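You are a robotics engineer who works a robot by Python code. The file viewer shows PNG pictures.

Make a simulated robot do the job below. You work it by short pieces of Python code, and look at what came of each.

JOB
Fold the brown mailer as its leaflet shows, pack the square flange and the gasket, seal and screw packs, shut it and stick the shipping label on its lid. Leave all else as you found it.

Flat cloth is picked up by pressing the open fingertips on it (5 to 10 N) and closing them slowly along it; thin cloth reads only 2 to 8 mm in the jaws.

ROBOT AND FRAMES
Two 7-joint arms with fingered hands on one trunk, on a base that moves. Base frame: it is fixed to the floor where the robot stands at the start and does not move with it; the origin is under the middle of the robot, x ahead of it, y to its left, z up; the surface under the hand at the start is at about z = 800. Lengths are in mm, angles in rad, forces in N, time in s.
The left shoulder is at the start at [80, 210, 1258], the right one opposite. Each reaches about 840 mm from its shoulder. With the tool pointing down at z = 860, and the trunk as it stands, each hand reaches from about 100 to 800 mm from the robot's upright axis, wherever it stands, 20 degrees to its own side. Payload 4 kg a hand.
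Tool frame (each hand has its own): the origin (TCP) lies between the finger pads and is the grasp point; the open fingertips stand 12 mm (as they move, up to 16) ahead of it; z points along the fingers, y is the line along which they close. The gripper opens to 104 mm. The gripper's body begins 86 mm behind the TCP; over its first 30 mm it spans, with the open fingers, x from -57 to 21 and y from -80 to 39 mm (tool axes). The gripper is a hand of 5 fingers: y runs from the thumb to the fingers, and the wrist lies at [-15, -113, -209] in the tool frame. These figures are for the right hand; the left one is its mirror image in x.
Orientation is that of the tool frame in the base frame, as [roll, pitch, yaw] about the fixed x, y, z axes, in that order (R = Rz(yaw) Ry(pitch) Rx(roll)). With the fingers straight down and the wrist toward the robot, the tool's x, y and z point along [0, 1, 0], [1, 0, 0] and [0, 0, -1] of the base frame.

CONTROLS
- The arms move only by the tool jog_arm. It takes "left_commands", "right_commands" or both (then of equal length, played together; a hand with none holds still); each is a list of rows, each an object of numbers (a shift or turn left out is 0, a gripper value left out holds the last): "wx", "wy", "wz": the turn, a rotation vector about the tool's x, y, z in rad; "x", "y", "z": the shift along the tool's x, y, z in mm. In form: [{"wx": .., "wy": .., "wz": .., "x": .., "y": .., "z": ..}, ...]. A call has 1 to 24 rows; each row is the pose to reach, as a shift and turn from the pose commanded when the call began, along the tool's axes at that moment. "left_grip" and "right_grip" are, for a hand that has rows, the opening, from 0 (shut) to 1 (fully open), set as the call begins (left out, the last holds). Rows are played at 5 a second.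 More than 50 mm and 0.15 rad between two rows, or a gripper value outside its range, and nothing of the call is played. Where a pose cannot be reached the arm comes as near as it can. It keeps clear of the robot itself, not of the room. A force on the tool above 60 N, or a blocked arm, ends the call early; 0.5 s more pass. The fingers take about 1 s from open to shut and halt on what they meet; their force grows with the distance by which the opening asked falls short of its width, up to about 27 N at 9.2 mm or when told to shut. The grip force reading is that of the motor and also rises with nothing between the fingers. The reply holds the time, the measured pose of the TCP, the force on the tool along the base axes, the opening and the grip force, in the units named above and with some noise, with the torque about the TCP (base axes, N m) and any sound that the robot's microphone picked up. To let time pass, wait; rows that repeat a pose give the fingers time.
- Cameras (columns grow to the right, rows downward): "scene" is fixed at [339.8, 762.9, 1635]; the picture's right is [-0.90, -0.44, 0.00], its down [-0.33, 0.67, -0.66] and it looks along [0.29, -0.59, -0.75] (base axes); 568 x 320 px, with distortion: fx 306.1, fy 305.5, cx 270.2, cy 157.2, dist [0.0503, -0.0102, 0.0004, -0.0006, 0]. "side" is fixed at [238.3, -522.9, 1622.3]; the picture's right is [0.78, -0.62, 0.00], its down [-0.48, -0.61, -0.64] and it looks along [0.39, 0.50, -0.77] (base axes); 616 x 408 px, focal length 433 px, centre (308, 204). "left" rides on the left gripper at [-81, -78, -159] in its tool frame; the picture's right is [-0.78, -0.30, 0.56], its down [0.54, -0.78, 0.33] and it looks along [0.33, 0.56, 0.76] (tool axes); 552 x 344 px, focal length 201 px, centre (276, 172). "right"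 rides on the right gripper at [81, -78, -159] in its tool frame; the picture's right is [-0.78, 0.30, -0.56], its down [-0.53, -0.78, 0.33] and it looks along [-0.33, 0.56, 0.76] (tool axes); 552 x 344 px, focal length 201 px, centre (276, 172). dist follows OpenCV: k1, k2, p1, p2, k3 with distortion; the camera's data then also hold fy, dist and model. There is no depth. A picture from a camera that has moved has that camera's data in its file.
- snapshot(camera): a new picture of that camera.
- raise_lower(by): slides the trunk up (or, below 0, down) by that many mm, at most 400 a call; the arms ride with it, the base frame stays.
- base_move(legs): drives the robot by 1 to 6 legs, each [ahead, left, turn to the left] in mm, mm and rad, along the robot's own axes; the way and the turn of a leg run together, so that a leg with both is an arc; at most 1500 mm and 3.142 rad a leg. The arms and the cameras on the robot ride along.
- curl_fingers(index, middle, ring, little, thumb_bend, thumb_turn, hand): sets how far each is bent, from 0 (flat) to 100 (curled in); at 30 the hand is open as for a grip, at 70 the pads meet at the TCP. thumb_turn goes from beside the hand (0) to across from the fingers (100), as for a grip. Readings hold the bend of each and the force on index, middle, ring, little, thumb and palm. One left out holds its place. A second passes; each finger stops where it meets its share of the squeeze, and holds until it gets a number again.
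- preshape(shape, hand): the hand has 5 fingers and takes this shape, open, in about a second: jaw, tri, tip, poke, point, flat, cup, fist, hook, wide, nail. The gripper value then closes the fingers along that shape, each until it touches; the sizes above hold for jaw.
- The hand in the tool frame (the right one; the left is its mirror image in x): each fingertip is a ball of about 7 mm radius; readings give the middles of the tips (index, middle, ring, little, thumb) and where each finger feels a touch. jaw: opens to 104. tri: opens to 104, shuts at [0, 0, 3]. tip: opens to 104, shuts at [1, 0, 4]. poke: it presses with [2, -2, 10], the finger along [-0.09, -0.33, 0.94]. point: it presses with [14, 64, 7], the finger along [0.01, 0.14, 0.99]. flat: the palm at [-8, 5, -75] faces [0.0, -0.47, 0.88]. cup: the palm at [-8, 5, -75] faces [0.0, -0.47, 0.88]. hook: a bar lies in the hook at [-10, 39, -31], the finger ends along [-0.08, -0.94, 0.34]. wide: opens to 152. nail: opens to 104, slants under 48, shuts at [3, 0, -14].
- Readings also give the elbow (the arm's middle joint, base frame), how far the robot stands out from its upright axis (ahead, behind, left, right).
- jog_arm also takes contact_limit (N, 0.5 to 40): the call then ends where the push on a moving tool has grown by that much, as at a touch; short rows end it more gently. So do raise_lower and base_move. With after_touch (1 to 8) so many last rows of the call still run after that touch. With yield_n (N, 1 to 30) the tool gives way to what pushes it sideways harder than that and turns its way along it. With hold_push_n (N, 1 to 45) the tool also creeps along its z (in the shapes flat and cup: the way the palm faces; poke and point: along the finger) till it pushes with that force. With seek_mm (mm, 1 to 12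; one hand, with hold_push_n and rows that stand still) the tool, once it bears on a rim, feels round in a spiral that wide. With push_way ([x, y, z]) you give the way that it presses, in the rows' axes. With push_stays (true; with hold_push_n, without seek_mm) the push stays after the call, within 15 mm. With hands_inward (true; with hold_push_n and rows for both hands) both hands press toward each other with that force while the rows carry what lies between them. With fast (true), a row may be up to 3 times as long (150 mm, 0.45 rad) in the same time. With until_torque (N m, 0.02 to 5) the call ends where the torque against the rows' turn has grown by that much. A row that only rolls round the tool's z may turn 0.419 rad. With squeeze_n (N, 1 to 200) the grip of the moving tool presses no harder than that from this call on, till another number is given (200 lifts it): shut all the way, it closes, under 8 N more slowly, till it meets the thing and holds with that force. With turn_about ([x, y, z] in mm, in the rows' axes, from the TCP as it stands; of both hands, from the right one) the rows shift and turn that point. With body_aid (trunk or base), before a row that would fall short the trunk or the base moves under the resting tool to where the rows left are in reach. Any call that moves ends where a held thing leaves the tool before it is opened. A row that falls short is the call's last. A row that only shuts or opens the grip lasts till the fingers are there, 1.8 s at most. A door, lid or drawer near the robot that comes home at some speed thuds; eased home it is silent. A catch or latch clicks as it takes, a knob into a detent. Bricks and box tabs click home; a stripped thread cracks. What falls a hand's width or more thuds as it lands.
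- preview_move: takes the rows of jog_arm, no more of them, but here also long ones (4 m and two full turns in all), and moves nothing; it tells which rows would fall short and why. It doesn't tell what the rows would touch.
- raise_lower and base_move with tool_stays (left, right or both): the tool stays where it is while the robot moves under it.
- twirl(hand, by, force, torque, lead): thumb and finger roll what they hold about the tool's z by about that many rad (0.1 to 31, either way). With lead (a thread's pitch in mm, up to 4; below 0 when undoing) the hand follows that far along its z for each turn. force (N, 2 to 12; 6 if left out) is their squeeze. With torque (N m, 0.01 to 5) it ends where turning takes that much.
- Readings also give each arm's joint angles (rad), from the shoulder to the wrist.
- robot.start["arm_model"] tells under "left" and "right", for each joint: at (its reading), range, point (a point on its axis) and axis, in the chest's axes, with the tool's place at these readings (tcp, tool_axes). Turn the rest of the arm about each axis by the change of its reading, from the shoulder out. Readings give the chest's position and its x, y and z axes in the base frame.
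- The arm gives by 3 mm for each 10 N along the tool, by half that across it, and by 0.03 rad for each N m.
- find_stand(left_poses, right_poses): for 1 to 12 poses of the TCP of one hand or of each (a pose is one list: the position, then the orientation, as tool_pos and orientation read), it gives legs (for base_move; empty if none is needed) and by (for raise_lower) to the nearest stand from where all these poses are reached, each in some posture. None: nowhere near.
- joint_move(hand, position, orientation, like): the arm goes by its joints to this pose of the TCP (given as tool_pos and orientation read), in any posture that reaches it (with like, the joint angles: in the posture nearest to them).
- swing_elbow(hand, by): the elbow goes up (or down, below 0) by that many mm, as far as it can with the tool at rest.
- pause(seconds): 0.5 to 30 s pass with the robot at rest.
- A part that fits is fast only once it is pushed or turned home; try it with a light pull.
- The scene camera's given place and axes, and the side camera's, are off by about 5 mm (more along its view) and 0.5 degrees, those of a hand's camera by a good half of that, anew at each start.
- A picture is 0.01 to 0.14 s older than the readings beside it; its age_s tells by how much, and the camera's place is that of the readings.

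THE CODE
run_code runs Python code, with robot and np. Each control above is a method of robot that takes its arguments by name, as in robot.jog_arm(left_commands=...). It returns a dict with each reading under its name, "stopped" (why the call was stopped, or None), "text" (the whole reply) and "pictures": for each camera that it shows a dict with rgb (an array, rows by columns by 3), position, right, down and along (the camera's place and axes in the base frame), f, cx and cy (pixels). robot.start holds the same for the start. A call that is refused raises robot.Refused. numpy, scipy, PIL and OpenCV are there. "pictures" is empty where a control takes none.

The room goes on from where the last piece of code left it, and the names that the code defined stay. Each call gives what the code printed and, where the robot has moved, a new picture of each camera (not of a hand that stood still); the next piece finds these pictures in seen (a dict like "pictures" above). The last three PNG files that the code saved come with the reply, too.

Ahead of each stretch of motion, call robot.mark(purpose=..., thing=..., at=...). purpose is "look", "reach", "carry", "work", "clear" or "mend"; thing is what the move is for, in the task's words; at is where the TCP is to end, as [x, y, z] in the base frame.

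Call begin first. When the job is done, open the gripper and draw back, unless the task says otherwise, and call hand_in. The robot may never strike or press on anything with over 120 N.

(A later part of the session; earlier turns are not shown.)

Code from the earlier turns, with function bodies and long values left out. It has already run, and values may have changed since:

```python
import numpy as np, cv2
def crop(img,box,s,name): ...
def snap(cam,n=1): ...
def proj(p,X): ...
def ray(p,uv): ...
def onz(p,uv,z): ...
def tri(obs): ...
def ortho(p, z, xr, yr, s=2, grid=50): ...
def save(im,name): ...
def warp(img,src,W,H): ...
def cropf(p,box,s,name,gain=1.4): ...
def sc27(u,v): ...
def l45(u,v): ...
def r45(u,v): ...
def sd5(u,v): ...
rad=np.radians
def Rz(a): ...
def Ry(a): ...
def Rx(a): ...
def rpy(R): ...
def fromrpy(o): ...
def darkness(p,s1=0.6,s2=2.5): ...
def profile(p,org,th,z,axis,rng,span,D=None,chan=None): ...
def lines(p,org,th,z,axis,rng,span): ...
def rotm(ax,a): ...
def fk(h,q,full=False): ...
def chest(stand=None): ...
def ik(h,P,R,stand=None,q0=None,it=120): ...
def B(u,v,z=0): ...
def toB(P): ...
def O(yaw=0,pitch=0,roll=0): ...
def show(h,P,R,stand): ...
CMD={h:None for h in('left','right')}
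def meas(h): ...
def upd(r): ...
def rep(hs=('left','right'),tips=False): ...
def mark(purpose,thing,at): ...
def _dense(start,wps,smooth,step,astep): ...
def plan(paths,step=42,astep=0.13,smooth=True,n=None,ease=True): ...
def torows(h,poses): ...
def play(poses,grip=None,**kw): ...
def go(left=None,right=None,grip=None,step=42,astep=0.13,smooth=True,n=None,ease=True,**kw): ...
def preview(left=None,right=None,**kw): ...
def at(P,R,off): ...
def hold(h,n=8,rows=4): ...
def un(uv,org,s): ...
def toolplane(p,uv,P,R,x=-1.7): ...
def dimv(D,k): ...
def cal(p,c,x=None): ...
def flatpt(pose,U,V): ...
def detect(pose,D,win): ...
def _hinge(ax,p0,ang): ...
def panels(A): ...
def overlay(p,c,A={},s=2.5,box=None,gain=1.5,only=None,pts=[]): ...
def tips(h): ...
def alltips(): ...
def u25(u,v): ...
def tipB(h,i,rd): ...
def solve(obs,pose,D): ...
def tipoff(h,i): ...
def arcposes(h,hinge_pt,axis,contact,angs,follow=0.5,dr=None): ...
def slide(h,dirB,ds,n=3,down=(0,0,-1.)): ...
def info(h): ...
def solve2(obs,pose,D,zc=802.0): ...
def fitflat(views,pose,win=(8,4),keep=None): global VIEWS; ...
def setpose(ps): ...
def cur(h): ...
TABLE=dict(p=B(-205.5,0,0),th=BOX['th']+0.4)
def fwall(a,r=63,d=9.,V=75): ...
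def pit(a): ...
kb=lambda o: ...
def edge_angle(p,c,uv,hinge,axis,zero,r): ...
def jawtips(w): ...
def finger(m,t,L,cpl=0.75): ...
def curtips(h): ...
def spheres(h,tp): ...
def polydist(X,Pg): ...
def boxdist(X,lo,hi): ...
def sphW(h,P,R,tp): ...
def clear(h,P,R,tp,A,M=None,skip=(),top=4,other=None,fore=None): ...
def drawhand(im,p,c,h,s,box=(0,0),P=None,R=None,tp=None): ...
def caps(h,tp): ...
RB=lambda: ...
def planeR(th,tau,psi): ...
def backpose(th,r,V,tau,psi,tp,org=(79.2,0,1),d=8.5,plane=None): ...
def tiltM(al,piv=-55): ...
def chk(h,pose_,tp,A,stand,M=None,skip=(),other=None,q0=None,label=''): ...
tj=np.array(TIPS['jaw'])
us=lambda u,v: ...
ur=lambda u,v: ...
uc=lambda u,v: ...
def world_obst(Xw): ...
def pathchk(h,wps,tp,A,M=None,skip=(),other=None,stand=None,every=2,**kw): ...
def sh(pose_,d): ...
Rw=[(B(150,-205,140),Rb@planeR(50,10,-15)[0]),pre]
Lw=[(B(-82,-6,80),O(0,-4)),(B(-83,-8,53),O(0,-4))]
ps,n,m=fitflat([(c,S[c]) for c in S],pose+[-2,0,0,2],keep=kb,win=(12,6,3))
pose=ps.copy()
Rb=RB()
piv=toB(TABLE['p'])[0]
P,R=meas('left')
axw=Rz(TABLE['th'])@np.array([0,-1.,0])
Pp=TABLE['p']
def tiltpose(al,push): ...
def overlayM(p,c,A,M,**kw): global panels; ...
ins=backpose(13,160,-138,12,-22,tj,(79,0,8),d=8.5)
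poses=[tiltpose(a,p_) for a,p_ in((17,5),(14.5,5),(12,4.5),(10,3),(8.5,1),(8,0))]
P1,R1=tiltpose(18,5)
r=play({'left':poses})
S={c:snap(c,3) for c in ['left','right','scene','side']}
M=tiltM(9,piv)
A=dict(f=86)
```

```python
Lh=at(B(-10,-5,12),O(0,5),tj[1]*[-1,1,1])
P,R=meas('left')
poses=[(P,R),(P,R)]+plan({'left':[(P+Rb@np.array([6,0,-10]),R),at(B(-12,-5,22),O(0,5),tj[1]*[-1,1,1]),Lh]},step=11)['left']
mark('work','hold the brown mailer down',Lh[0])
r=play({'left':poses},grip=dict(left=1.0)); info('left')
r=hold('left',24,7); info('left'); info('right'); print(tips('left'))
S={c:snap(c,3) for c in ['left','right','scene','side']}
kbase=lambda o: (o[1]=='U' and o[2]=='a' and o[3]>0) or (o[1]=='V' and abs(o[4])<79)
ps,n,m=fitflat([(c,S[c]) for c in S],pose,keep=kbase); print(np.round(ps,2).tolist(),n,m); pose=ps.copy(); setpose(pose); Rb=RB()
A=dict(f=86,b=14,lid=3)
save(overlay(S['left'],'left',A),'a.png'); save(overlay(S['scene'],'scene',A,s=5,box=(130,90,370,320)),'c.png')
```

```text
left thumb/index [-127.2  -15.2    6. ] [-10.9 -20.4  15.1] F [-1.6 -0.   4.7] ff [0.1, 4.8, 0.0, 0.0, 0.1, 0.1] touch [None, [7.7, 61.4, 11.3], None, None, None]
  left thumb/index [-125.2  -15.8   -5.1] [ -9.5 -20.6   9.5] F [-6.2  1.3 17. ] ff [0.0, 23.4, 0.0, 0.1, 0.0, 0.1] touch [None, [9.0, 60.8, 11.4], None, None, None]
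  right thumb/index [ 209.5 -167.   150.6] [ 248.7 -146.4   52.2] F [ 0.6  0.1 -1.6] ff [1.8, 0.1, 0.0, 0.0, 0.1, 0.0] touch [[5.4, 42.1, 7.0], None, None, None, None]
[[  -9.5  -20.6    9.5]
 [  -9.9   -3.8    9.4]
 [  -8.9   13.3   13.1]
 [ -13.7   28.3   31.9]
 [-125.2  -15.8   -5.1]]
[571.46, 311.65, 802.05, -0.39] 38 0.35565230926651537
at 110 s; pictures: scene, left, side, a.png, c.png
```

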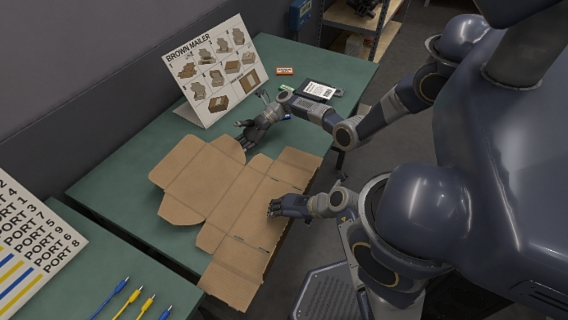

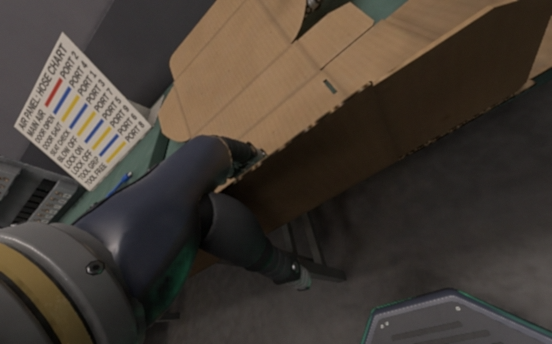

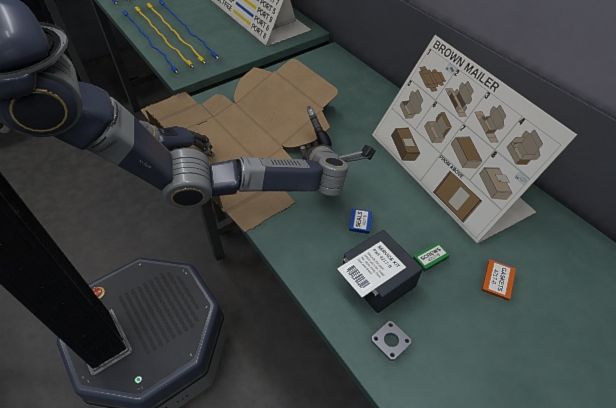

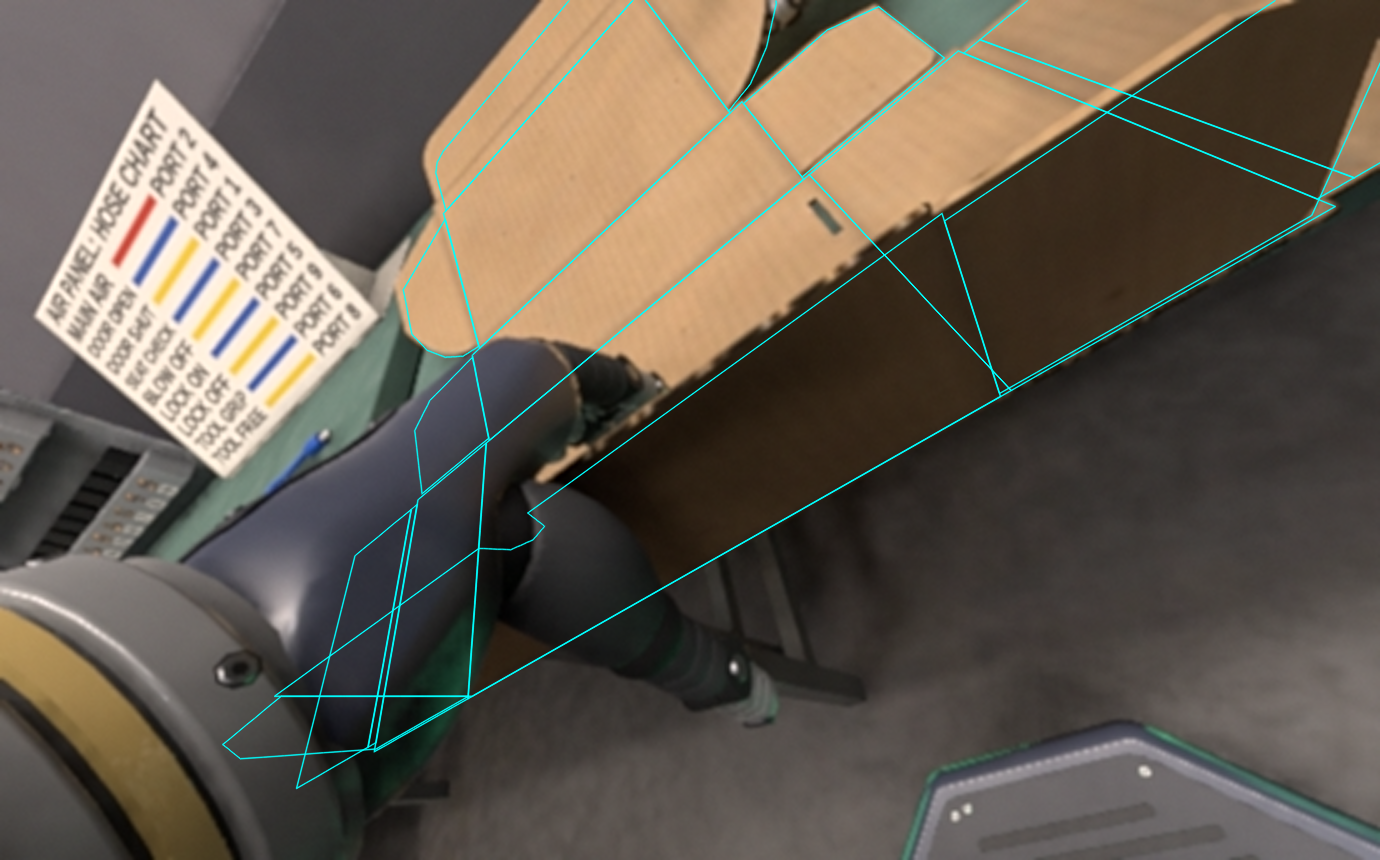

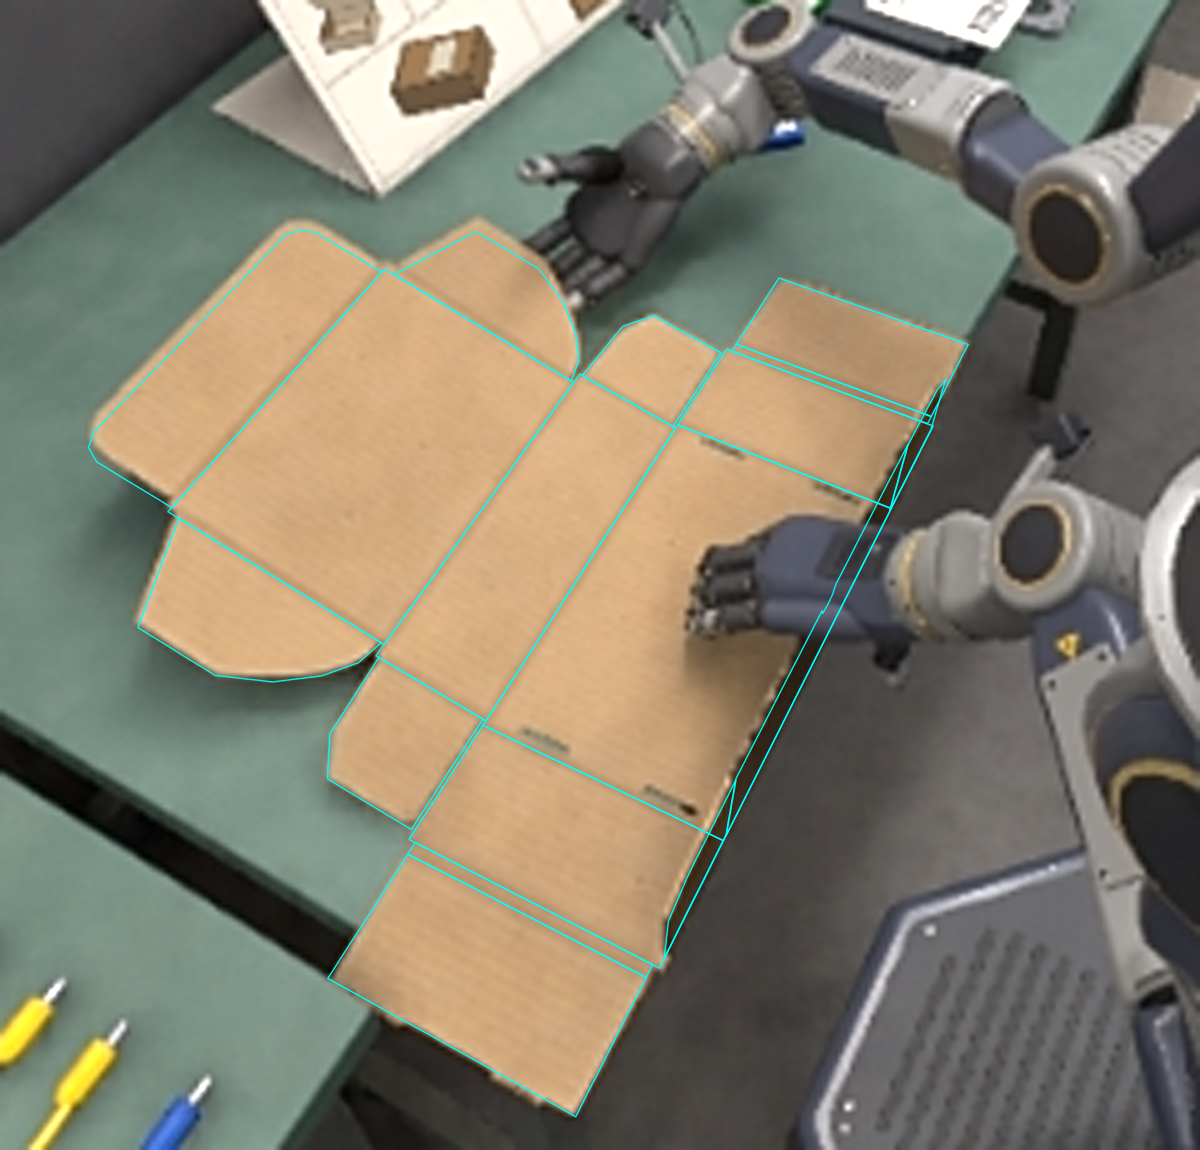

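```python
KF=[(30,160,-130,20,-20),(55,150,-122,27,-10),(80,125,-110,36,3),(100,92,-100,45,14),(118,72,-96,45,21),(134,66,-96,45,24)]
Rw=[backpose(*k,tj) for k in KF]
oth=sphW('left',*meas('left'),curtips('left'))
q=None
for k,w,A in zip(KF,Rw,[dict(b=24,lid=12),dict(b=46,lid=18),dict(b=74,lid=15),dict(b=98,lid=8),dict(b=118),dict(b=133)]):
    q=chk('right',w,tj,dict(f=88,**A),None,skip=('i3','m3','r3'),other=oth,q0=q,label=str(k[0]))
print(clear('left',*meas('left'),curtips('left'),dict(f=88,b=132),top=5))
preview(right=Rw[:4],step=28); preview(right=Rw,step=28)
```

```text
30 right [ 197. -156.  121.] err 0/0 mg 0.52 [0.3, 0.6, 0.1, 0.6, 1.4, -1.5, 0.7] elb [404.  52. 999.] [(-2, 'dR', 'l2'), (20, 'lid', 'l3'), (23, 'ebR', 'palm'), (29, 'table', 'palm')]
55 right [ 134. -154.  152.] err 0/0 mg 0.35 [0.5, 0.6, -0.3, 0.6, 1.8, -1.7, 0.3] elb [ 393.   13. 1003.] [(0, 'dR', 'r2'), (17, 'lid', 'l3'), (26, 'ebR', 'l1'), (34, 'b', 'l3')]
80 right [  67. -147.  143.] err 0/0 mg 0.31 [0.7, 0.7, -0.9, 0.7, 2.0, -1.7, -0.2] elb [ 379.  -34. 1017.] [(4, 'dR', 'r2'), (11, 'lid', 'm2'), (15, 'b', 'l3'), (15, 'ebR', 'l3')]
100 right [  30. -141.  107.] err 0/0 mg 0.41 [0.8, 0.7, -1.2, 0.9, 2.0, -1.6, -0.4] elb [ 366.  -62. 1028.] [(7, 'b', 'r2'), (8, 'dR', 'r2'), (8, 'ebR', 'r2'), (8, 'lid', 'i2')]
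118 right [   6. -134.   73.] err 0/0 mg 0.58 [1.1, 0.6, -1.3, 1.2, 1.8, -1.4, -0.6] elb [ 306.  -58. 1006.] [(7, 'lid', 'i2'), (9, 'dR', 'i2'), (10, 'b', 'r2'), (10, 'ebR', 'r2')]
134 right [  -8. -132.   47.] err 0/0 mg 0.50 [1.4, 0.4, -1.4, 1.3, 1.6, -1.4, -0.9] elb [256. -16. 979.] [(6, 'lid', 'i2'), (8, 'dR', 't1'), (9, 'b', 'r2'), (9, 'ebR', 'r2')]
[(0, 'base', 'm3'), (2, 'table', 'm3'), (6, 'f', 'palm'), (19, 'lid', 'palm'), (36, 'tuck', 'wrist')]
16 rows; every row is in reach
right fingertips at the last pose, as now bent (base frame): [[631.0, 207.0, 909.0], [644.0, 211.0, 893.0], [649.0, 205.0, 878.0], [662.0, 186.0, 869.0], [556.0, 131.0, 909.0]]
20 rows; every row is in reach
right fingertips at the last pose, as now bent (base frame): [[592.0, 215.0, 861.0], [612.0, 215.0, 854.0], [623.0, 206.0, 847.0], [637.0, 186.0, 848.0], [520.0, 142.0, 829.0]]
at 110 s; pictures: scene, side
```

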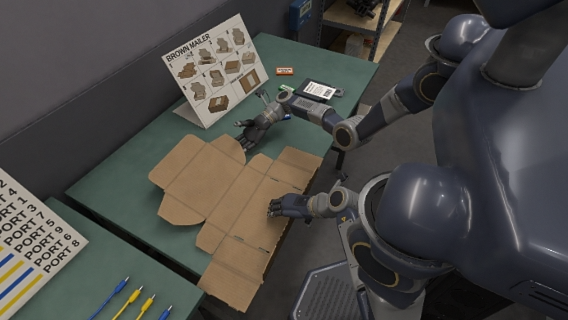

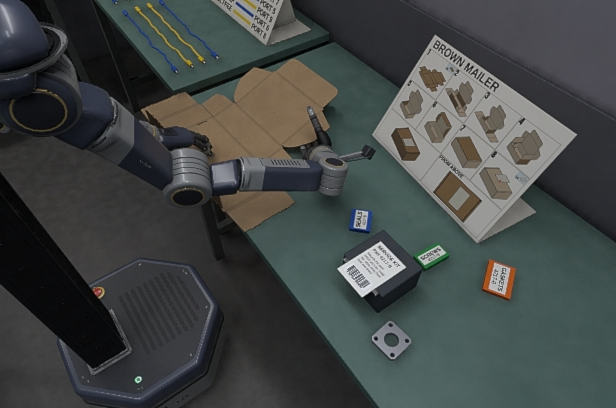

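```python
mark('work','back wall of the brown mailer',Rw[3][0])
r=go(right=Rw[:4],step=24,astep=0.11); info('right'); info('left'); print(tips('right'))
S={c:snap(c,3) for c in ['left','right','scene','side']}
A=dict(f=88,b=98,lid=6)
save(overlay(S['left'],'left',A),'a.png'); save(overlay(S['right'],'right',A),'b.png'); save(overlay(S['scene'],'scene',A,s=5,box=(130,70,370,320)),'c.png')
```

```text
right thumb/index [ -15.7 -182.   111.3] [  63.2 -101.1  112. ] F [ 1.5 -0.9  1.6] ff [2.2, 0.0, 0.0, 0.0, 0.0, 0.1] touch [[5.1, 48.0, 9.4], None, None, None, None]
  left thumb/index [-123.2  -15.4   -5.4] [ -7.5 -21.2   9.7] F [-4.   2.6 24.4] ff [0.0, 23.3, 0.1, 0.0, 0.0, 0.0] touch [None, [9.1, 63.5, 11.3], None, None, None]
[[  63.2 -101.1  112. ]
 [  73.1  -99.9   94.6]
 [  78.2 -107.5   81. ]
 [  91.1 -126.3   71.6]
 [ -15.7 -182.   111.3]]
at 114 s; pictures: scene, right, side, a.png, b.png, c.png
```

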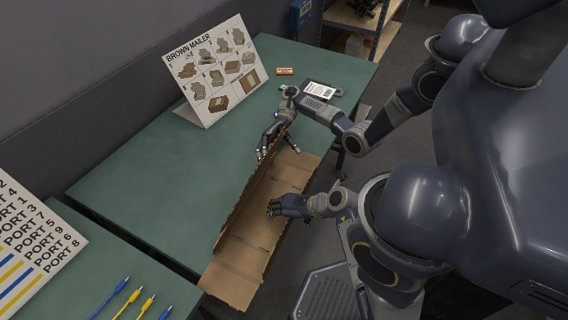

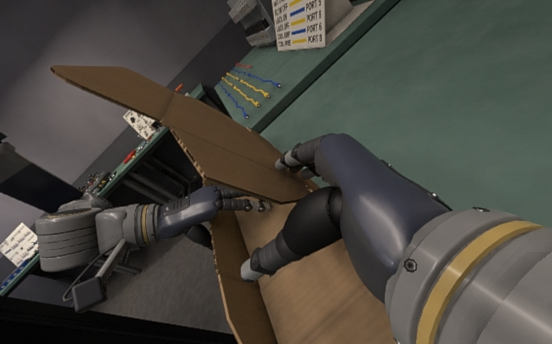

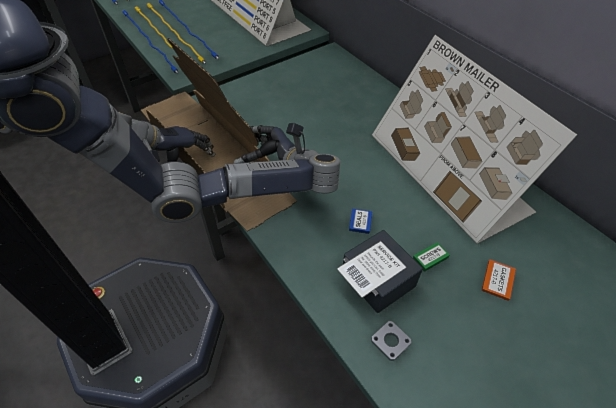

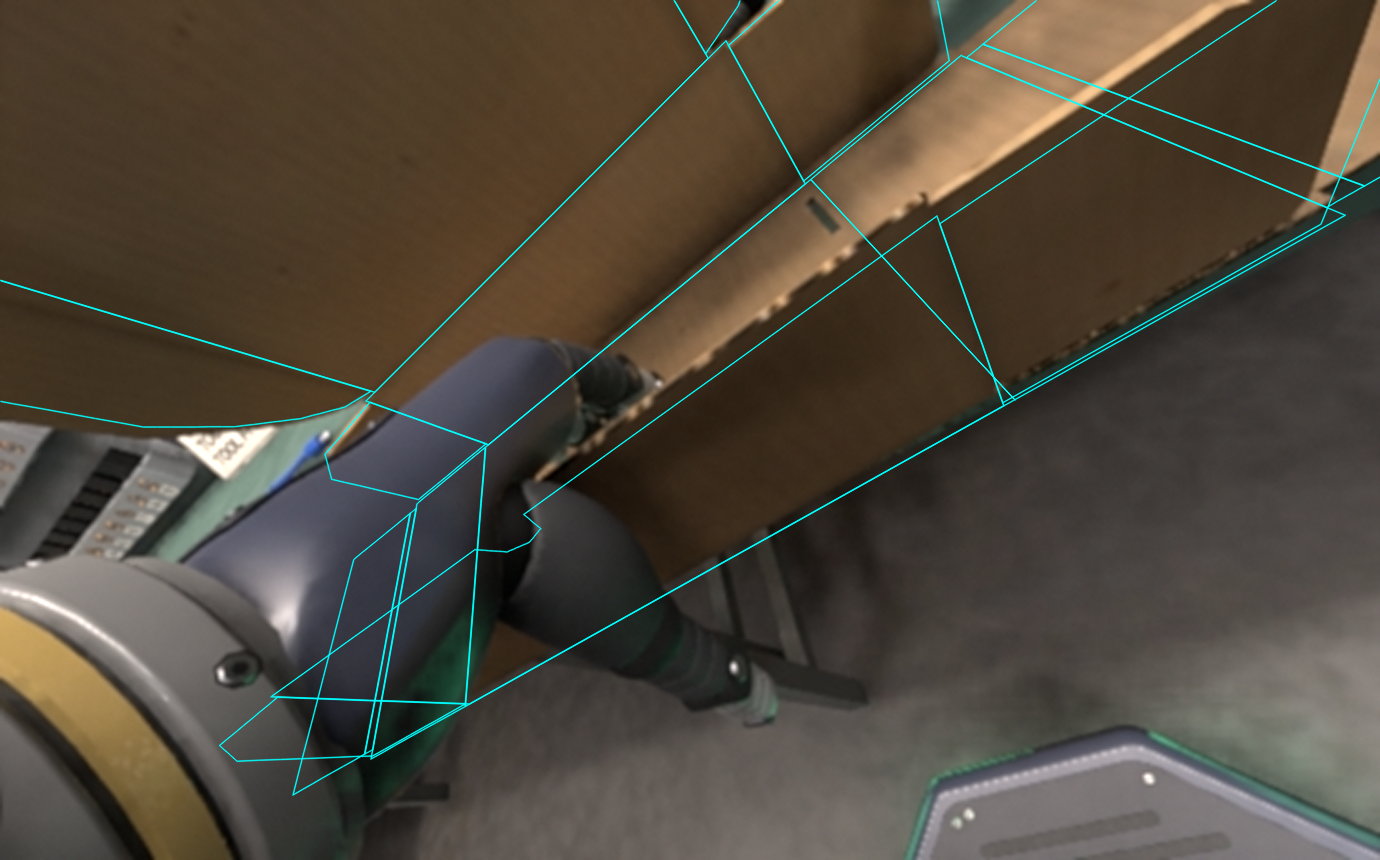

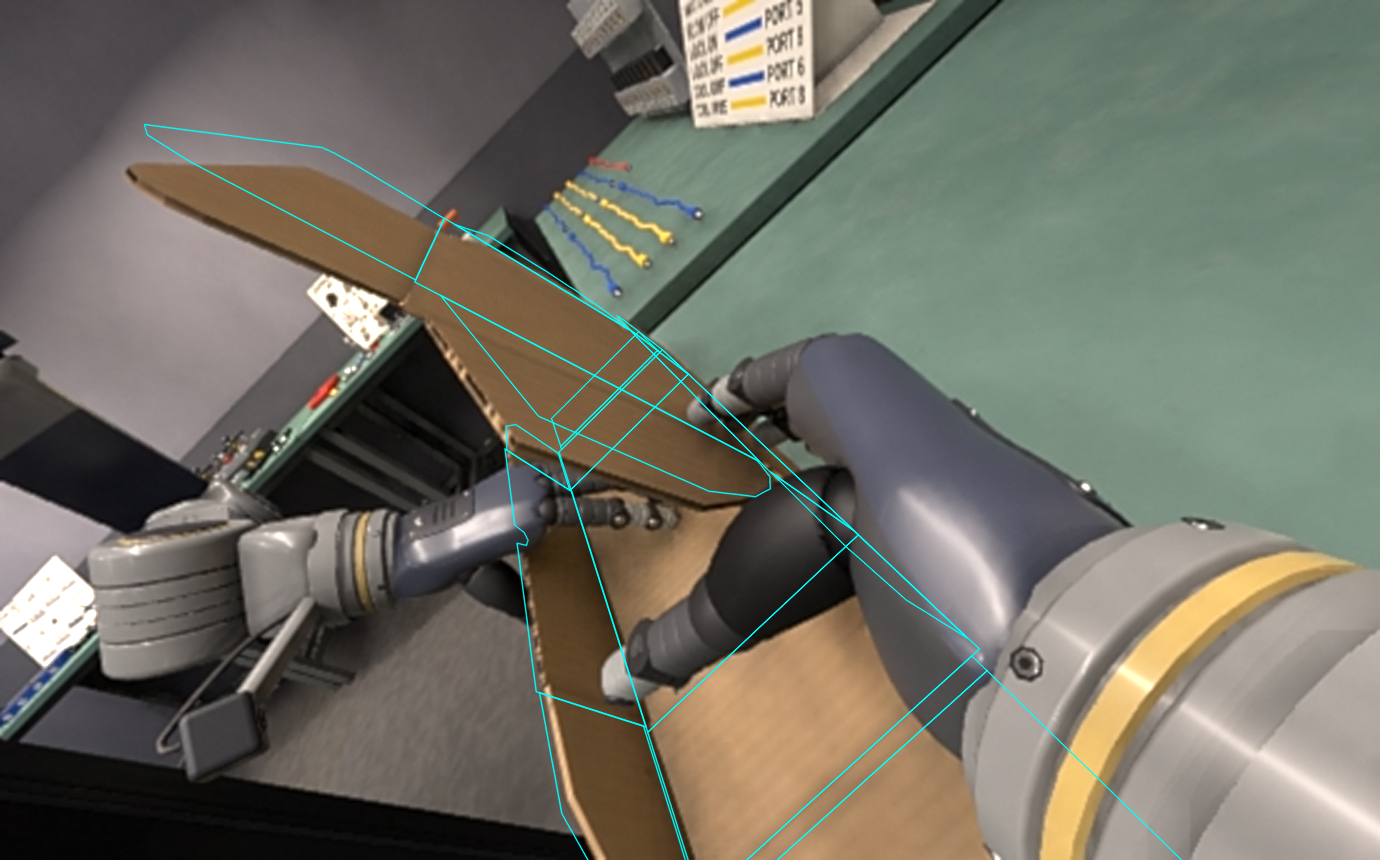

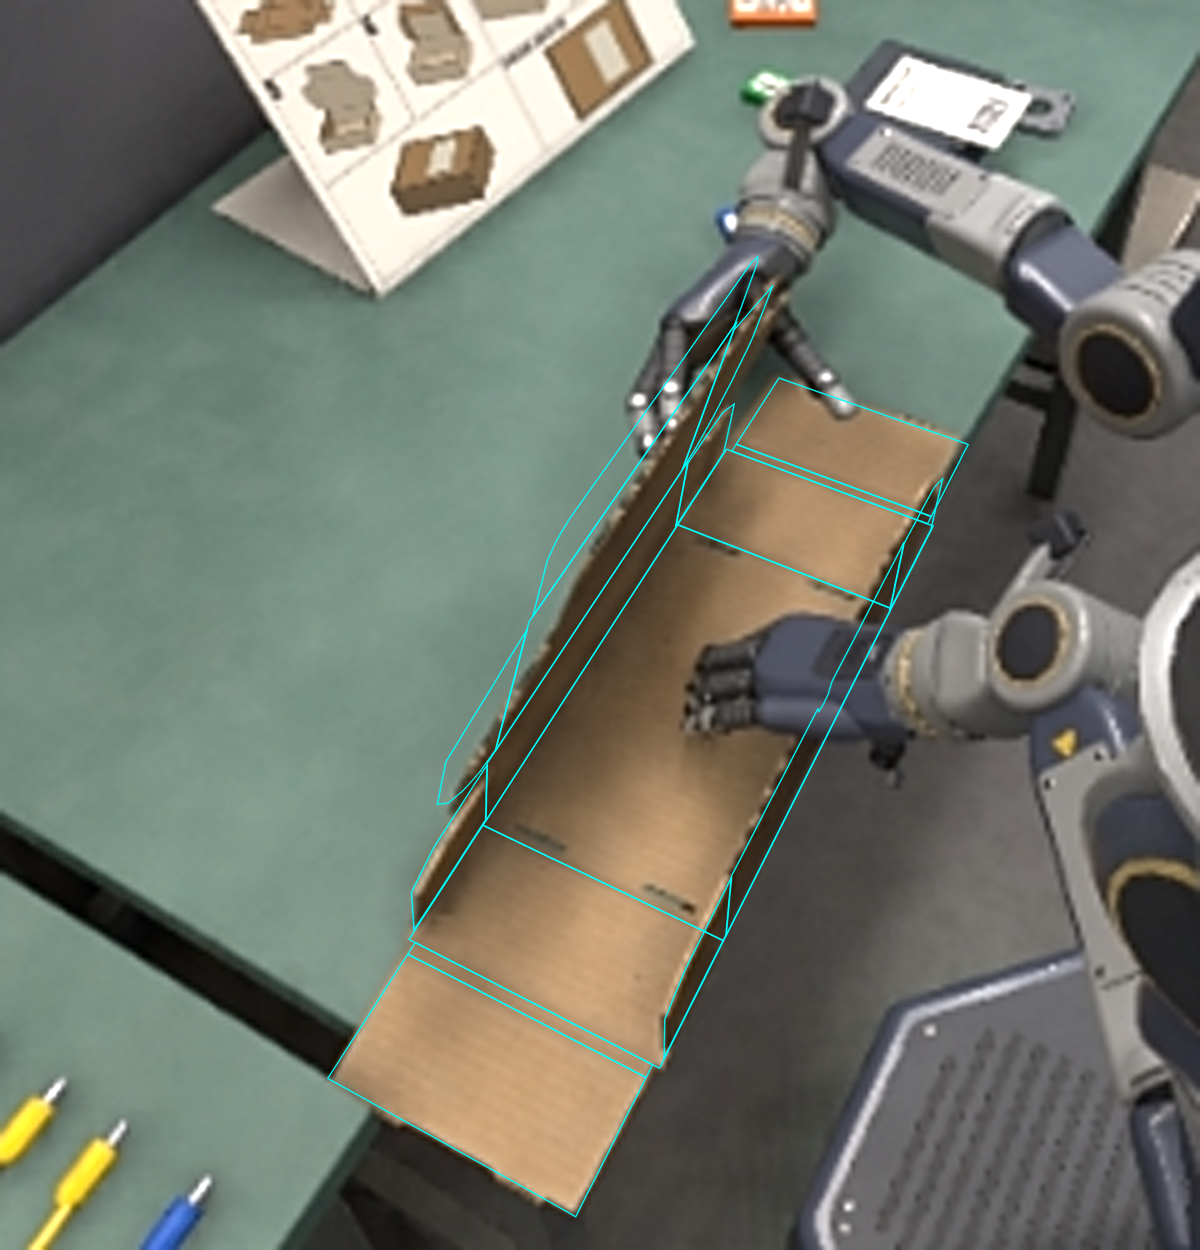

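```python
KF2=[(118,70,-96,45,21),(134,61,-96,45,24)]
Rw2=[backpose(*k,tj) for k in KF2]
print(clear('right',*Rw2[1],curtips('right'),dict(f=88,b=132),skip=('i3','m3','r3'),top=8))
mark('work','back wall of the brown mailer',Rw2[-1][0])
pl=plan({'right':Rw2},step=16,astep=0.1); pl['right']+=[pl['right'][-1]]*3
r=play(pl); info('right'); info('left'); print(tips('right'))
S={c:snap(c,3) for c in ['left','right','scene','side']}
A=dict(f=88,b=131,lid=3)
save(overlay(S['left'],'left',A),'a.png'); save(overlay(S['right'],'right',A),'b.png'); save(overlay(S['scene'],'scene',A,s=5,box=(130,70,370,320)),'c.png')
```

```text
[(0, 'lid', 'i2'), (3, 'b', 'i2'), (3, 'dR', 'i2'), (9, 'ebR', 'r2'), (14, 'sR', 't3'), (17, 'table', 't3'), (23, 'efR', 't3'), (31, 'pR', 't3')]
  right thumb/index [ -46.7 -169.2   24.4] [ 27.6 -92.8  59.5] F [ 2.3 -0.4  6.3] ff [6.4, 0.1, 0.0, 0.1, 0.0, 0.0] touch [[5.2, 48.6, 7.7], None, None, None, None]
  left thumb/index [-122.8  -14.9   -5.4] [ -7.2 -21.1   9.7] F [-1.9  1.2 22.4] ff [0.1, 22.7, 0.0, 0.0, 0.0, 0.0] touch [None, [9.3, 61.8, 11.3], None, None, None]
[[  27.6  -92.8   59.5]
 [  45.3  -94.    51.8]
 [  56.3 -103.9   44.6]
 [  69.7 -124.4   46.7]
 [ -46.7 -169.2   24.4]]
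at 117 s; pictures: scene, right, side, a.png, b.png, c.png
```

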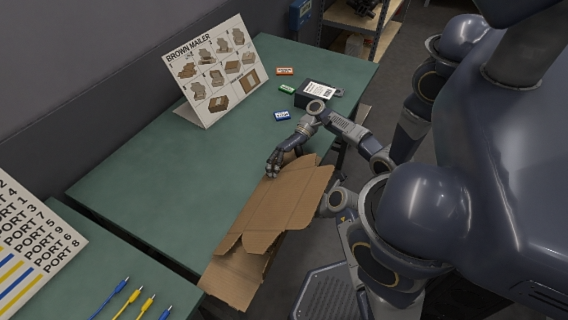

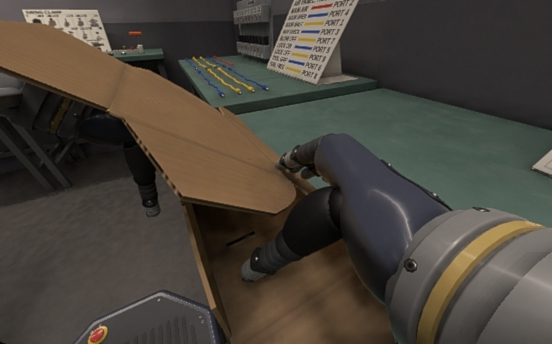

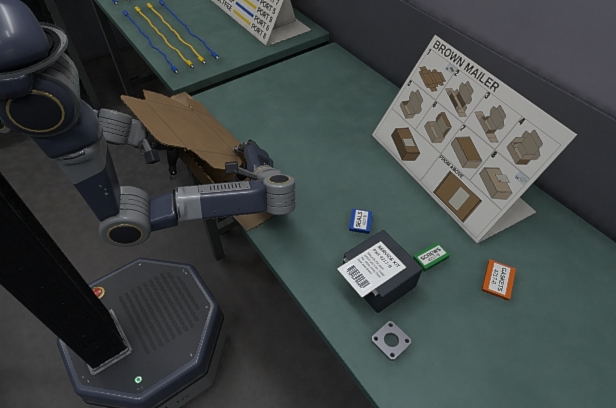

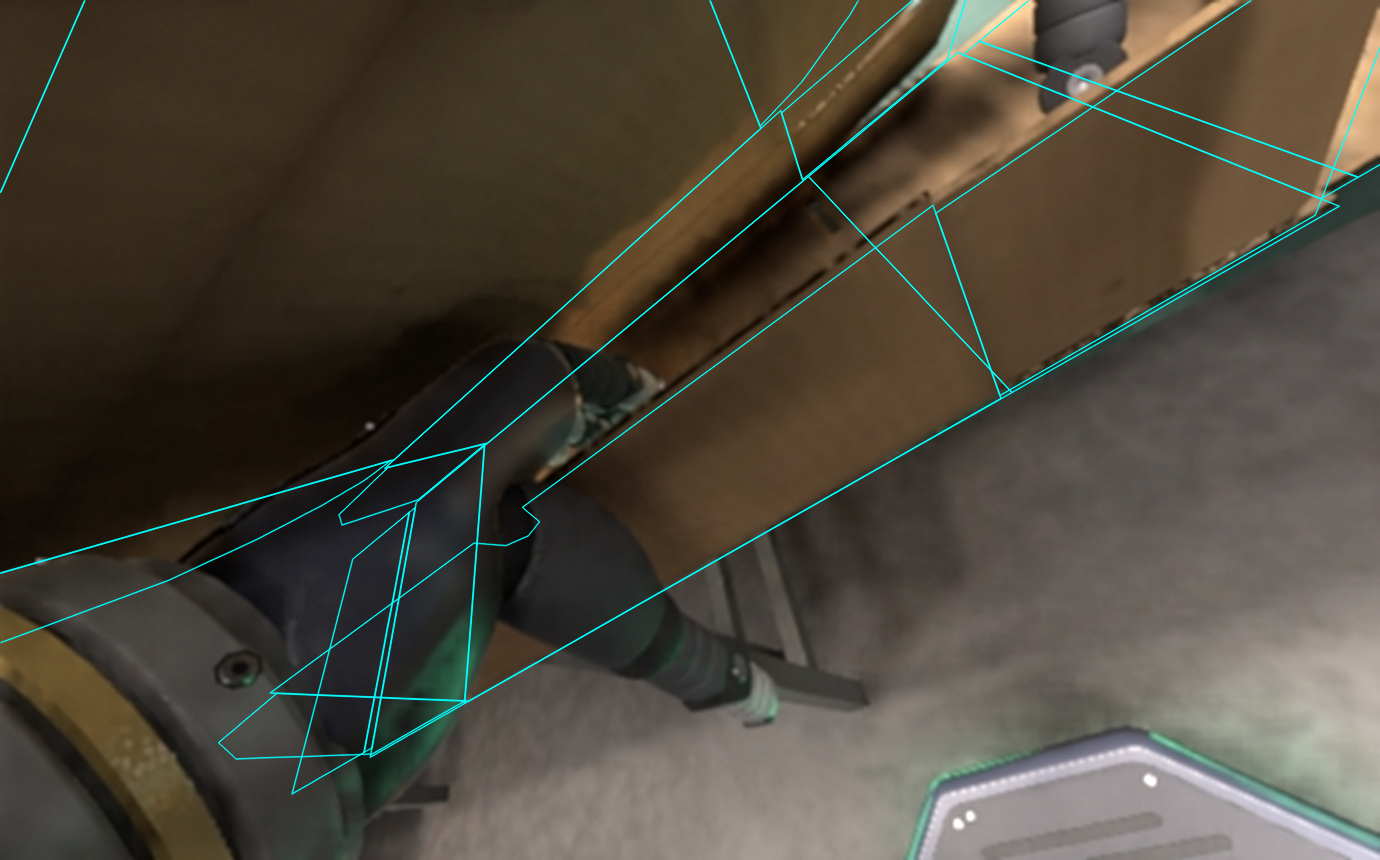

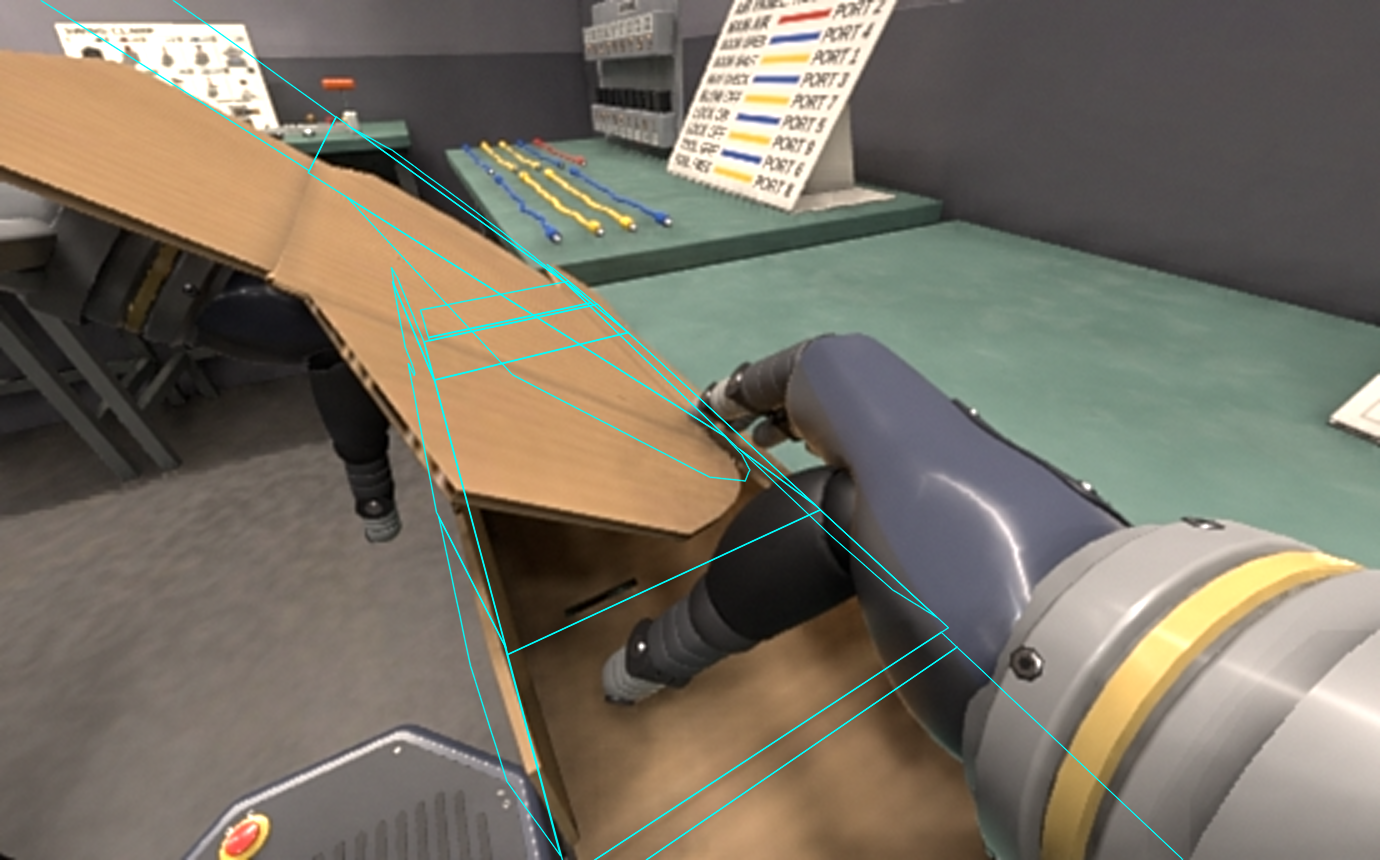

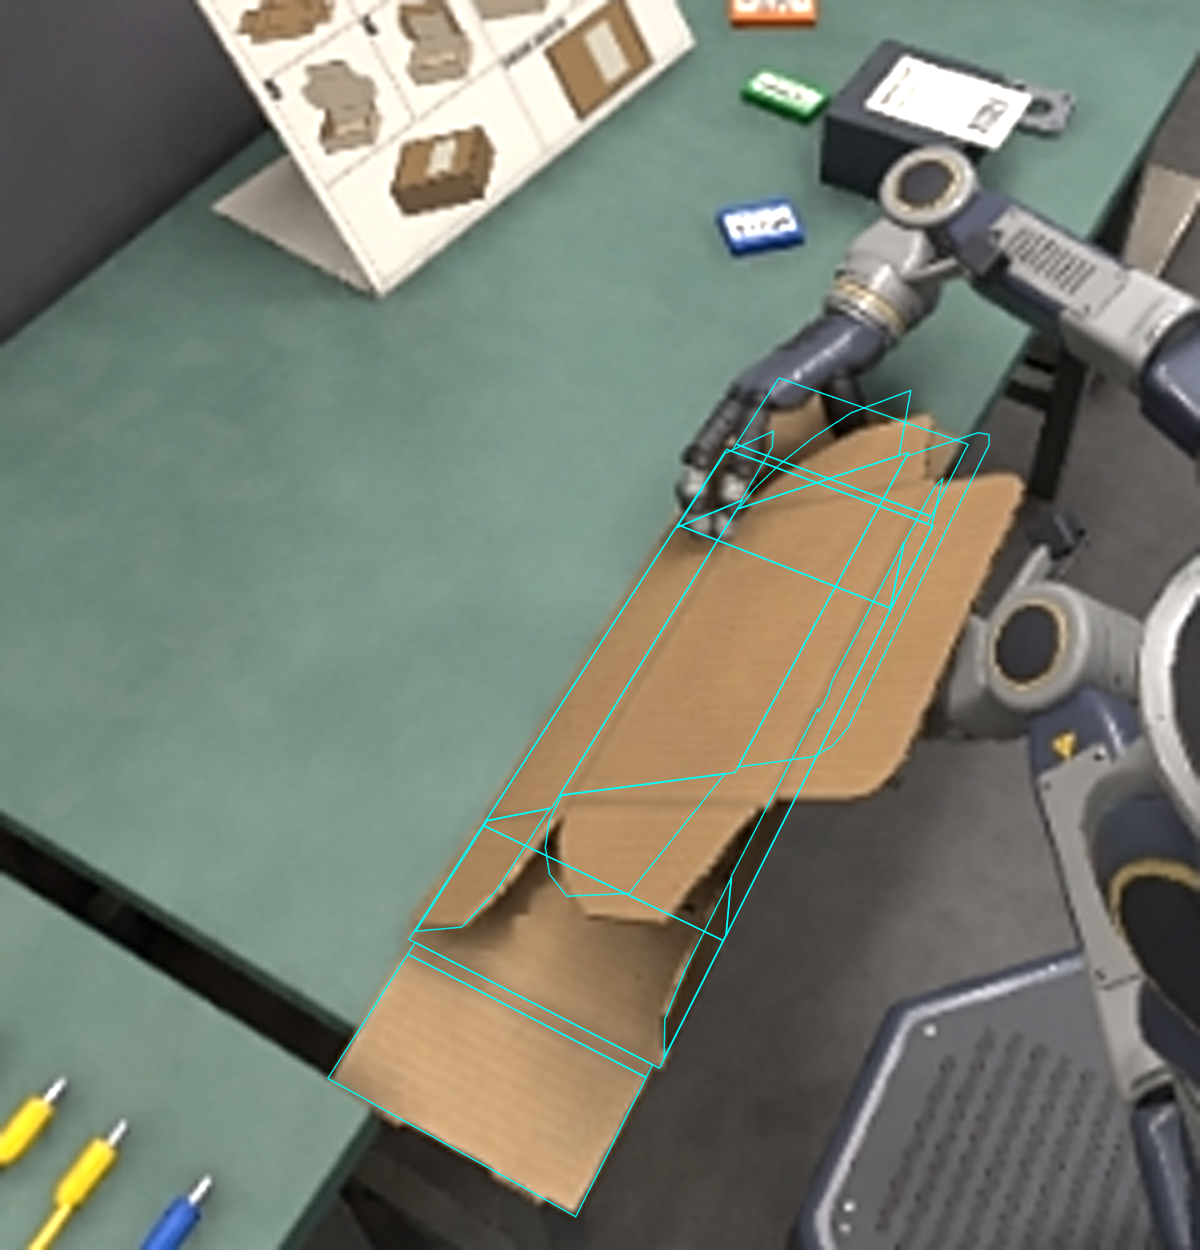

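```python
KF3=[(118,64,-100,45,21),(100,64,-110,45,20),(84,62,-128,42,20),(74,58,-140,40,20)]
Rw3=[backpose(*k,tj) for k in KF3]
for k,w in zip(KF3,Rw3): chk('right',w,curtips('right'),dict(f=88,b=max(k[0],88)),None,skip=('i3','m3','r3'))
mark('clear','back wall of the brown mailer',Rw3[-1][0])
r=go(right=Rw3,step=22,astep=0.13); info('right'); info('left')
S={c:snap(c,3) for c in ['left','right','scene','side']}
A=dict(f=88,b=90,lid=3)
save(overlay(S['left'],'left',A),'a.png'); save(overlay(S['right'],'right',A),'b.png'); save(overlay(S['scene'],'scene',A,s=5,box=(130,70,370,320)),'c.png')
```

```text
right [  10. -138.   66.] err 0/0 mg 0.34 [0.8, 0.4, -0.8, 1.1, 1.4, -1.7, -0.6] elb [312.  12. 975.] [(3, 'dR', 'i2'), (3, 'lid', 'i2'), (6, 'b', 'i2'), (10, 'ebR', 'i2')]
 right [  34. -148.   84.] err 0/0 mg 0.36 [0.8, 0.6, -1.0, 0.9, 1.7, -1.6, -0.4] elb [ 363.  -37. 1011.] [(3, 'dR', 'i2'), (5, 'lid', 'i2'), (6, 'b', 'i2'), (7, 'ebR', 'i2')]
 right [  56. -164.   91.] err 0/0 mg 0.29 [0.7, 0.8, -0.9, 0.6, 1.8, -1.7, -0.3] elb [ 400.  -39. 1032.] [(8, 'dR', 'i2'), (10, 'ebR', 'i2'), (16, 'b', 'i2'), (22, 'lid', 'i2')]
 right [  69. -175.   89.] err 0/0 mg 0.21 [0.5, 0.8, -0.7, 0.4, 1.7, -1.8, -0.2] elb [ 426.  -25. 1042.] [(20, 'ebR', 'i2'), (21, 'table', 'l3'), (25, 'dR', 'i2'), (32, 'sR', 'l3')]
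  right thumb/index [  27.5 -212.4  114. ] [ 108.6 -137.2   68.4] F [ 0.5 -0.3  0.2] ff [0.1, 0.0, 0.0, 0.0, 0.0, 0.0] touch None
  left thumb/index [-121.2  -15.3   -4.8] [ -5.6 -21.6  10.6] F [-2.5  1.4 23.3] ff [0.0, 23.3, 0.0, 0.0, 0.1, 0.1] touch [None, [9.1, 62.4, 10.8], None, None, None]
at 119 s; pictures: scene, right, side, a.png, b.png, c.png
```

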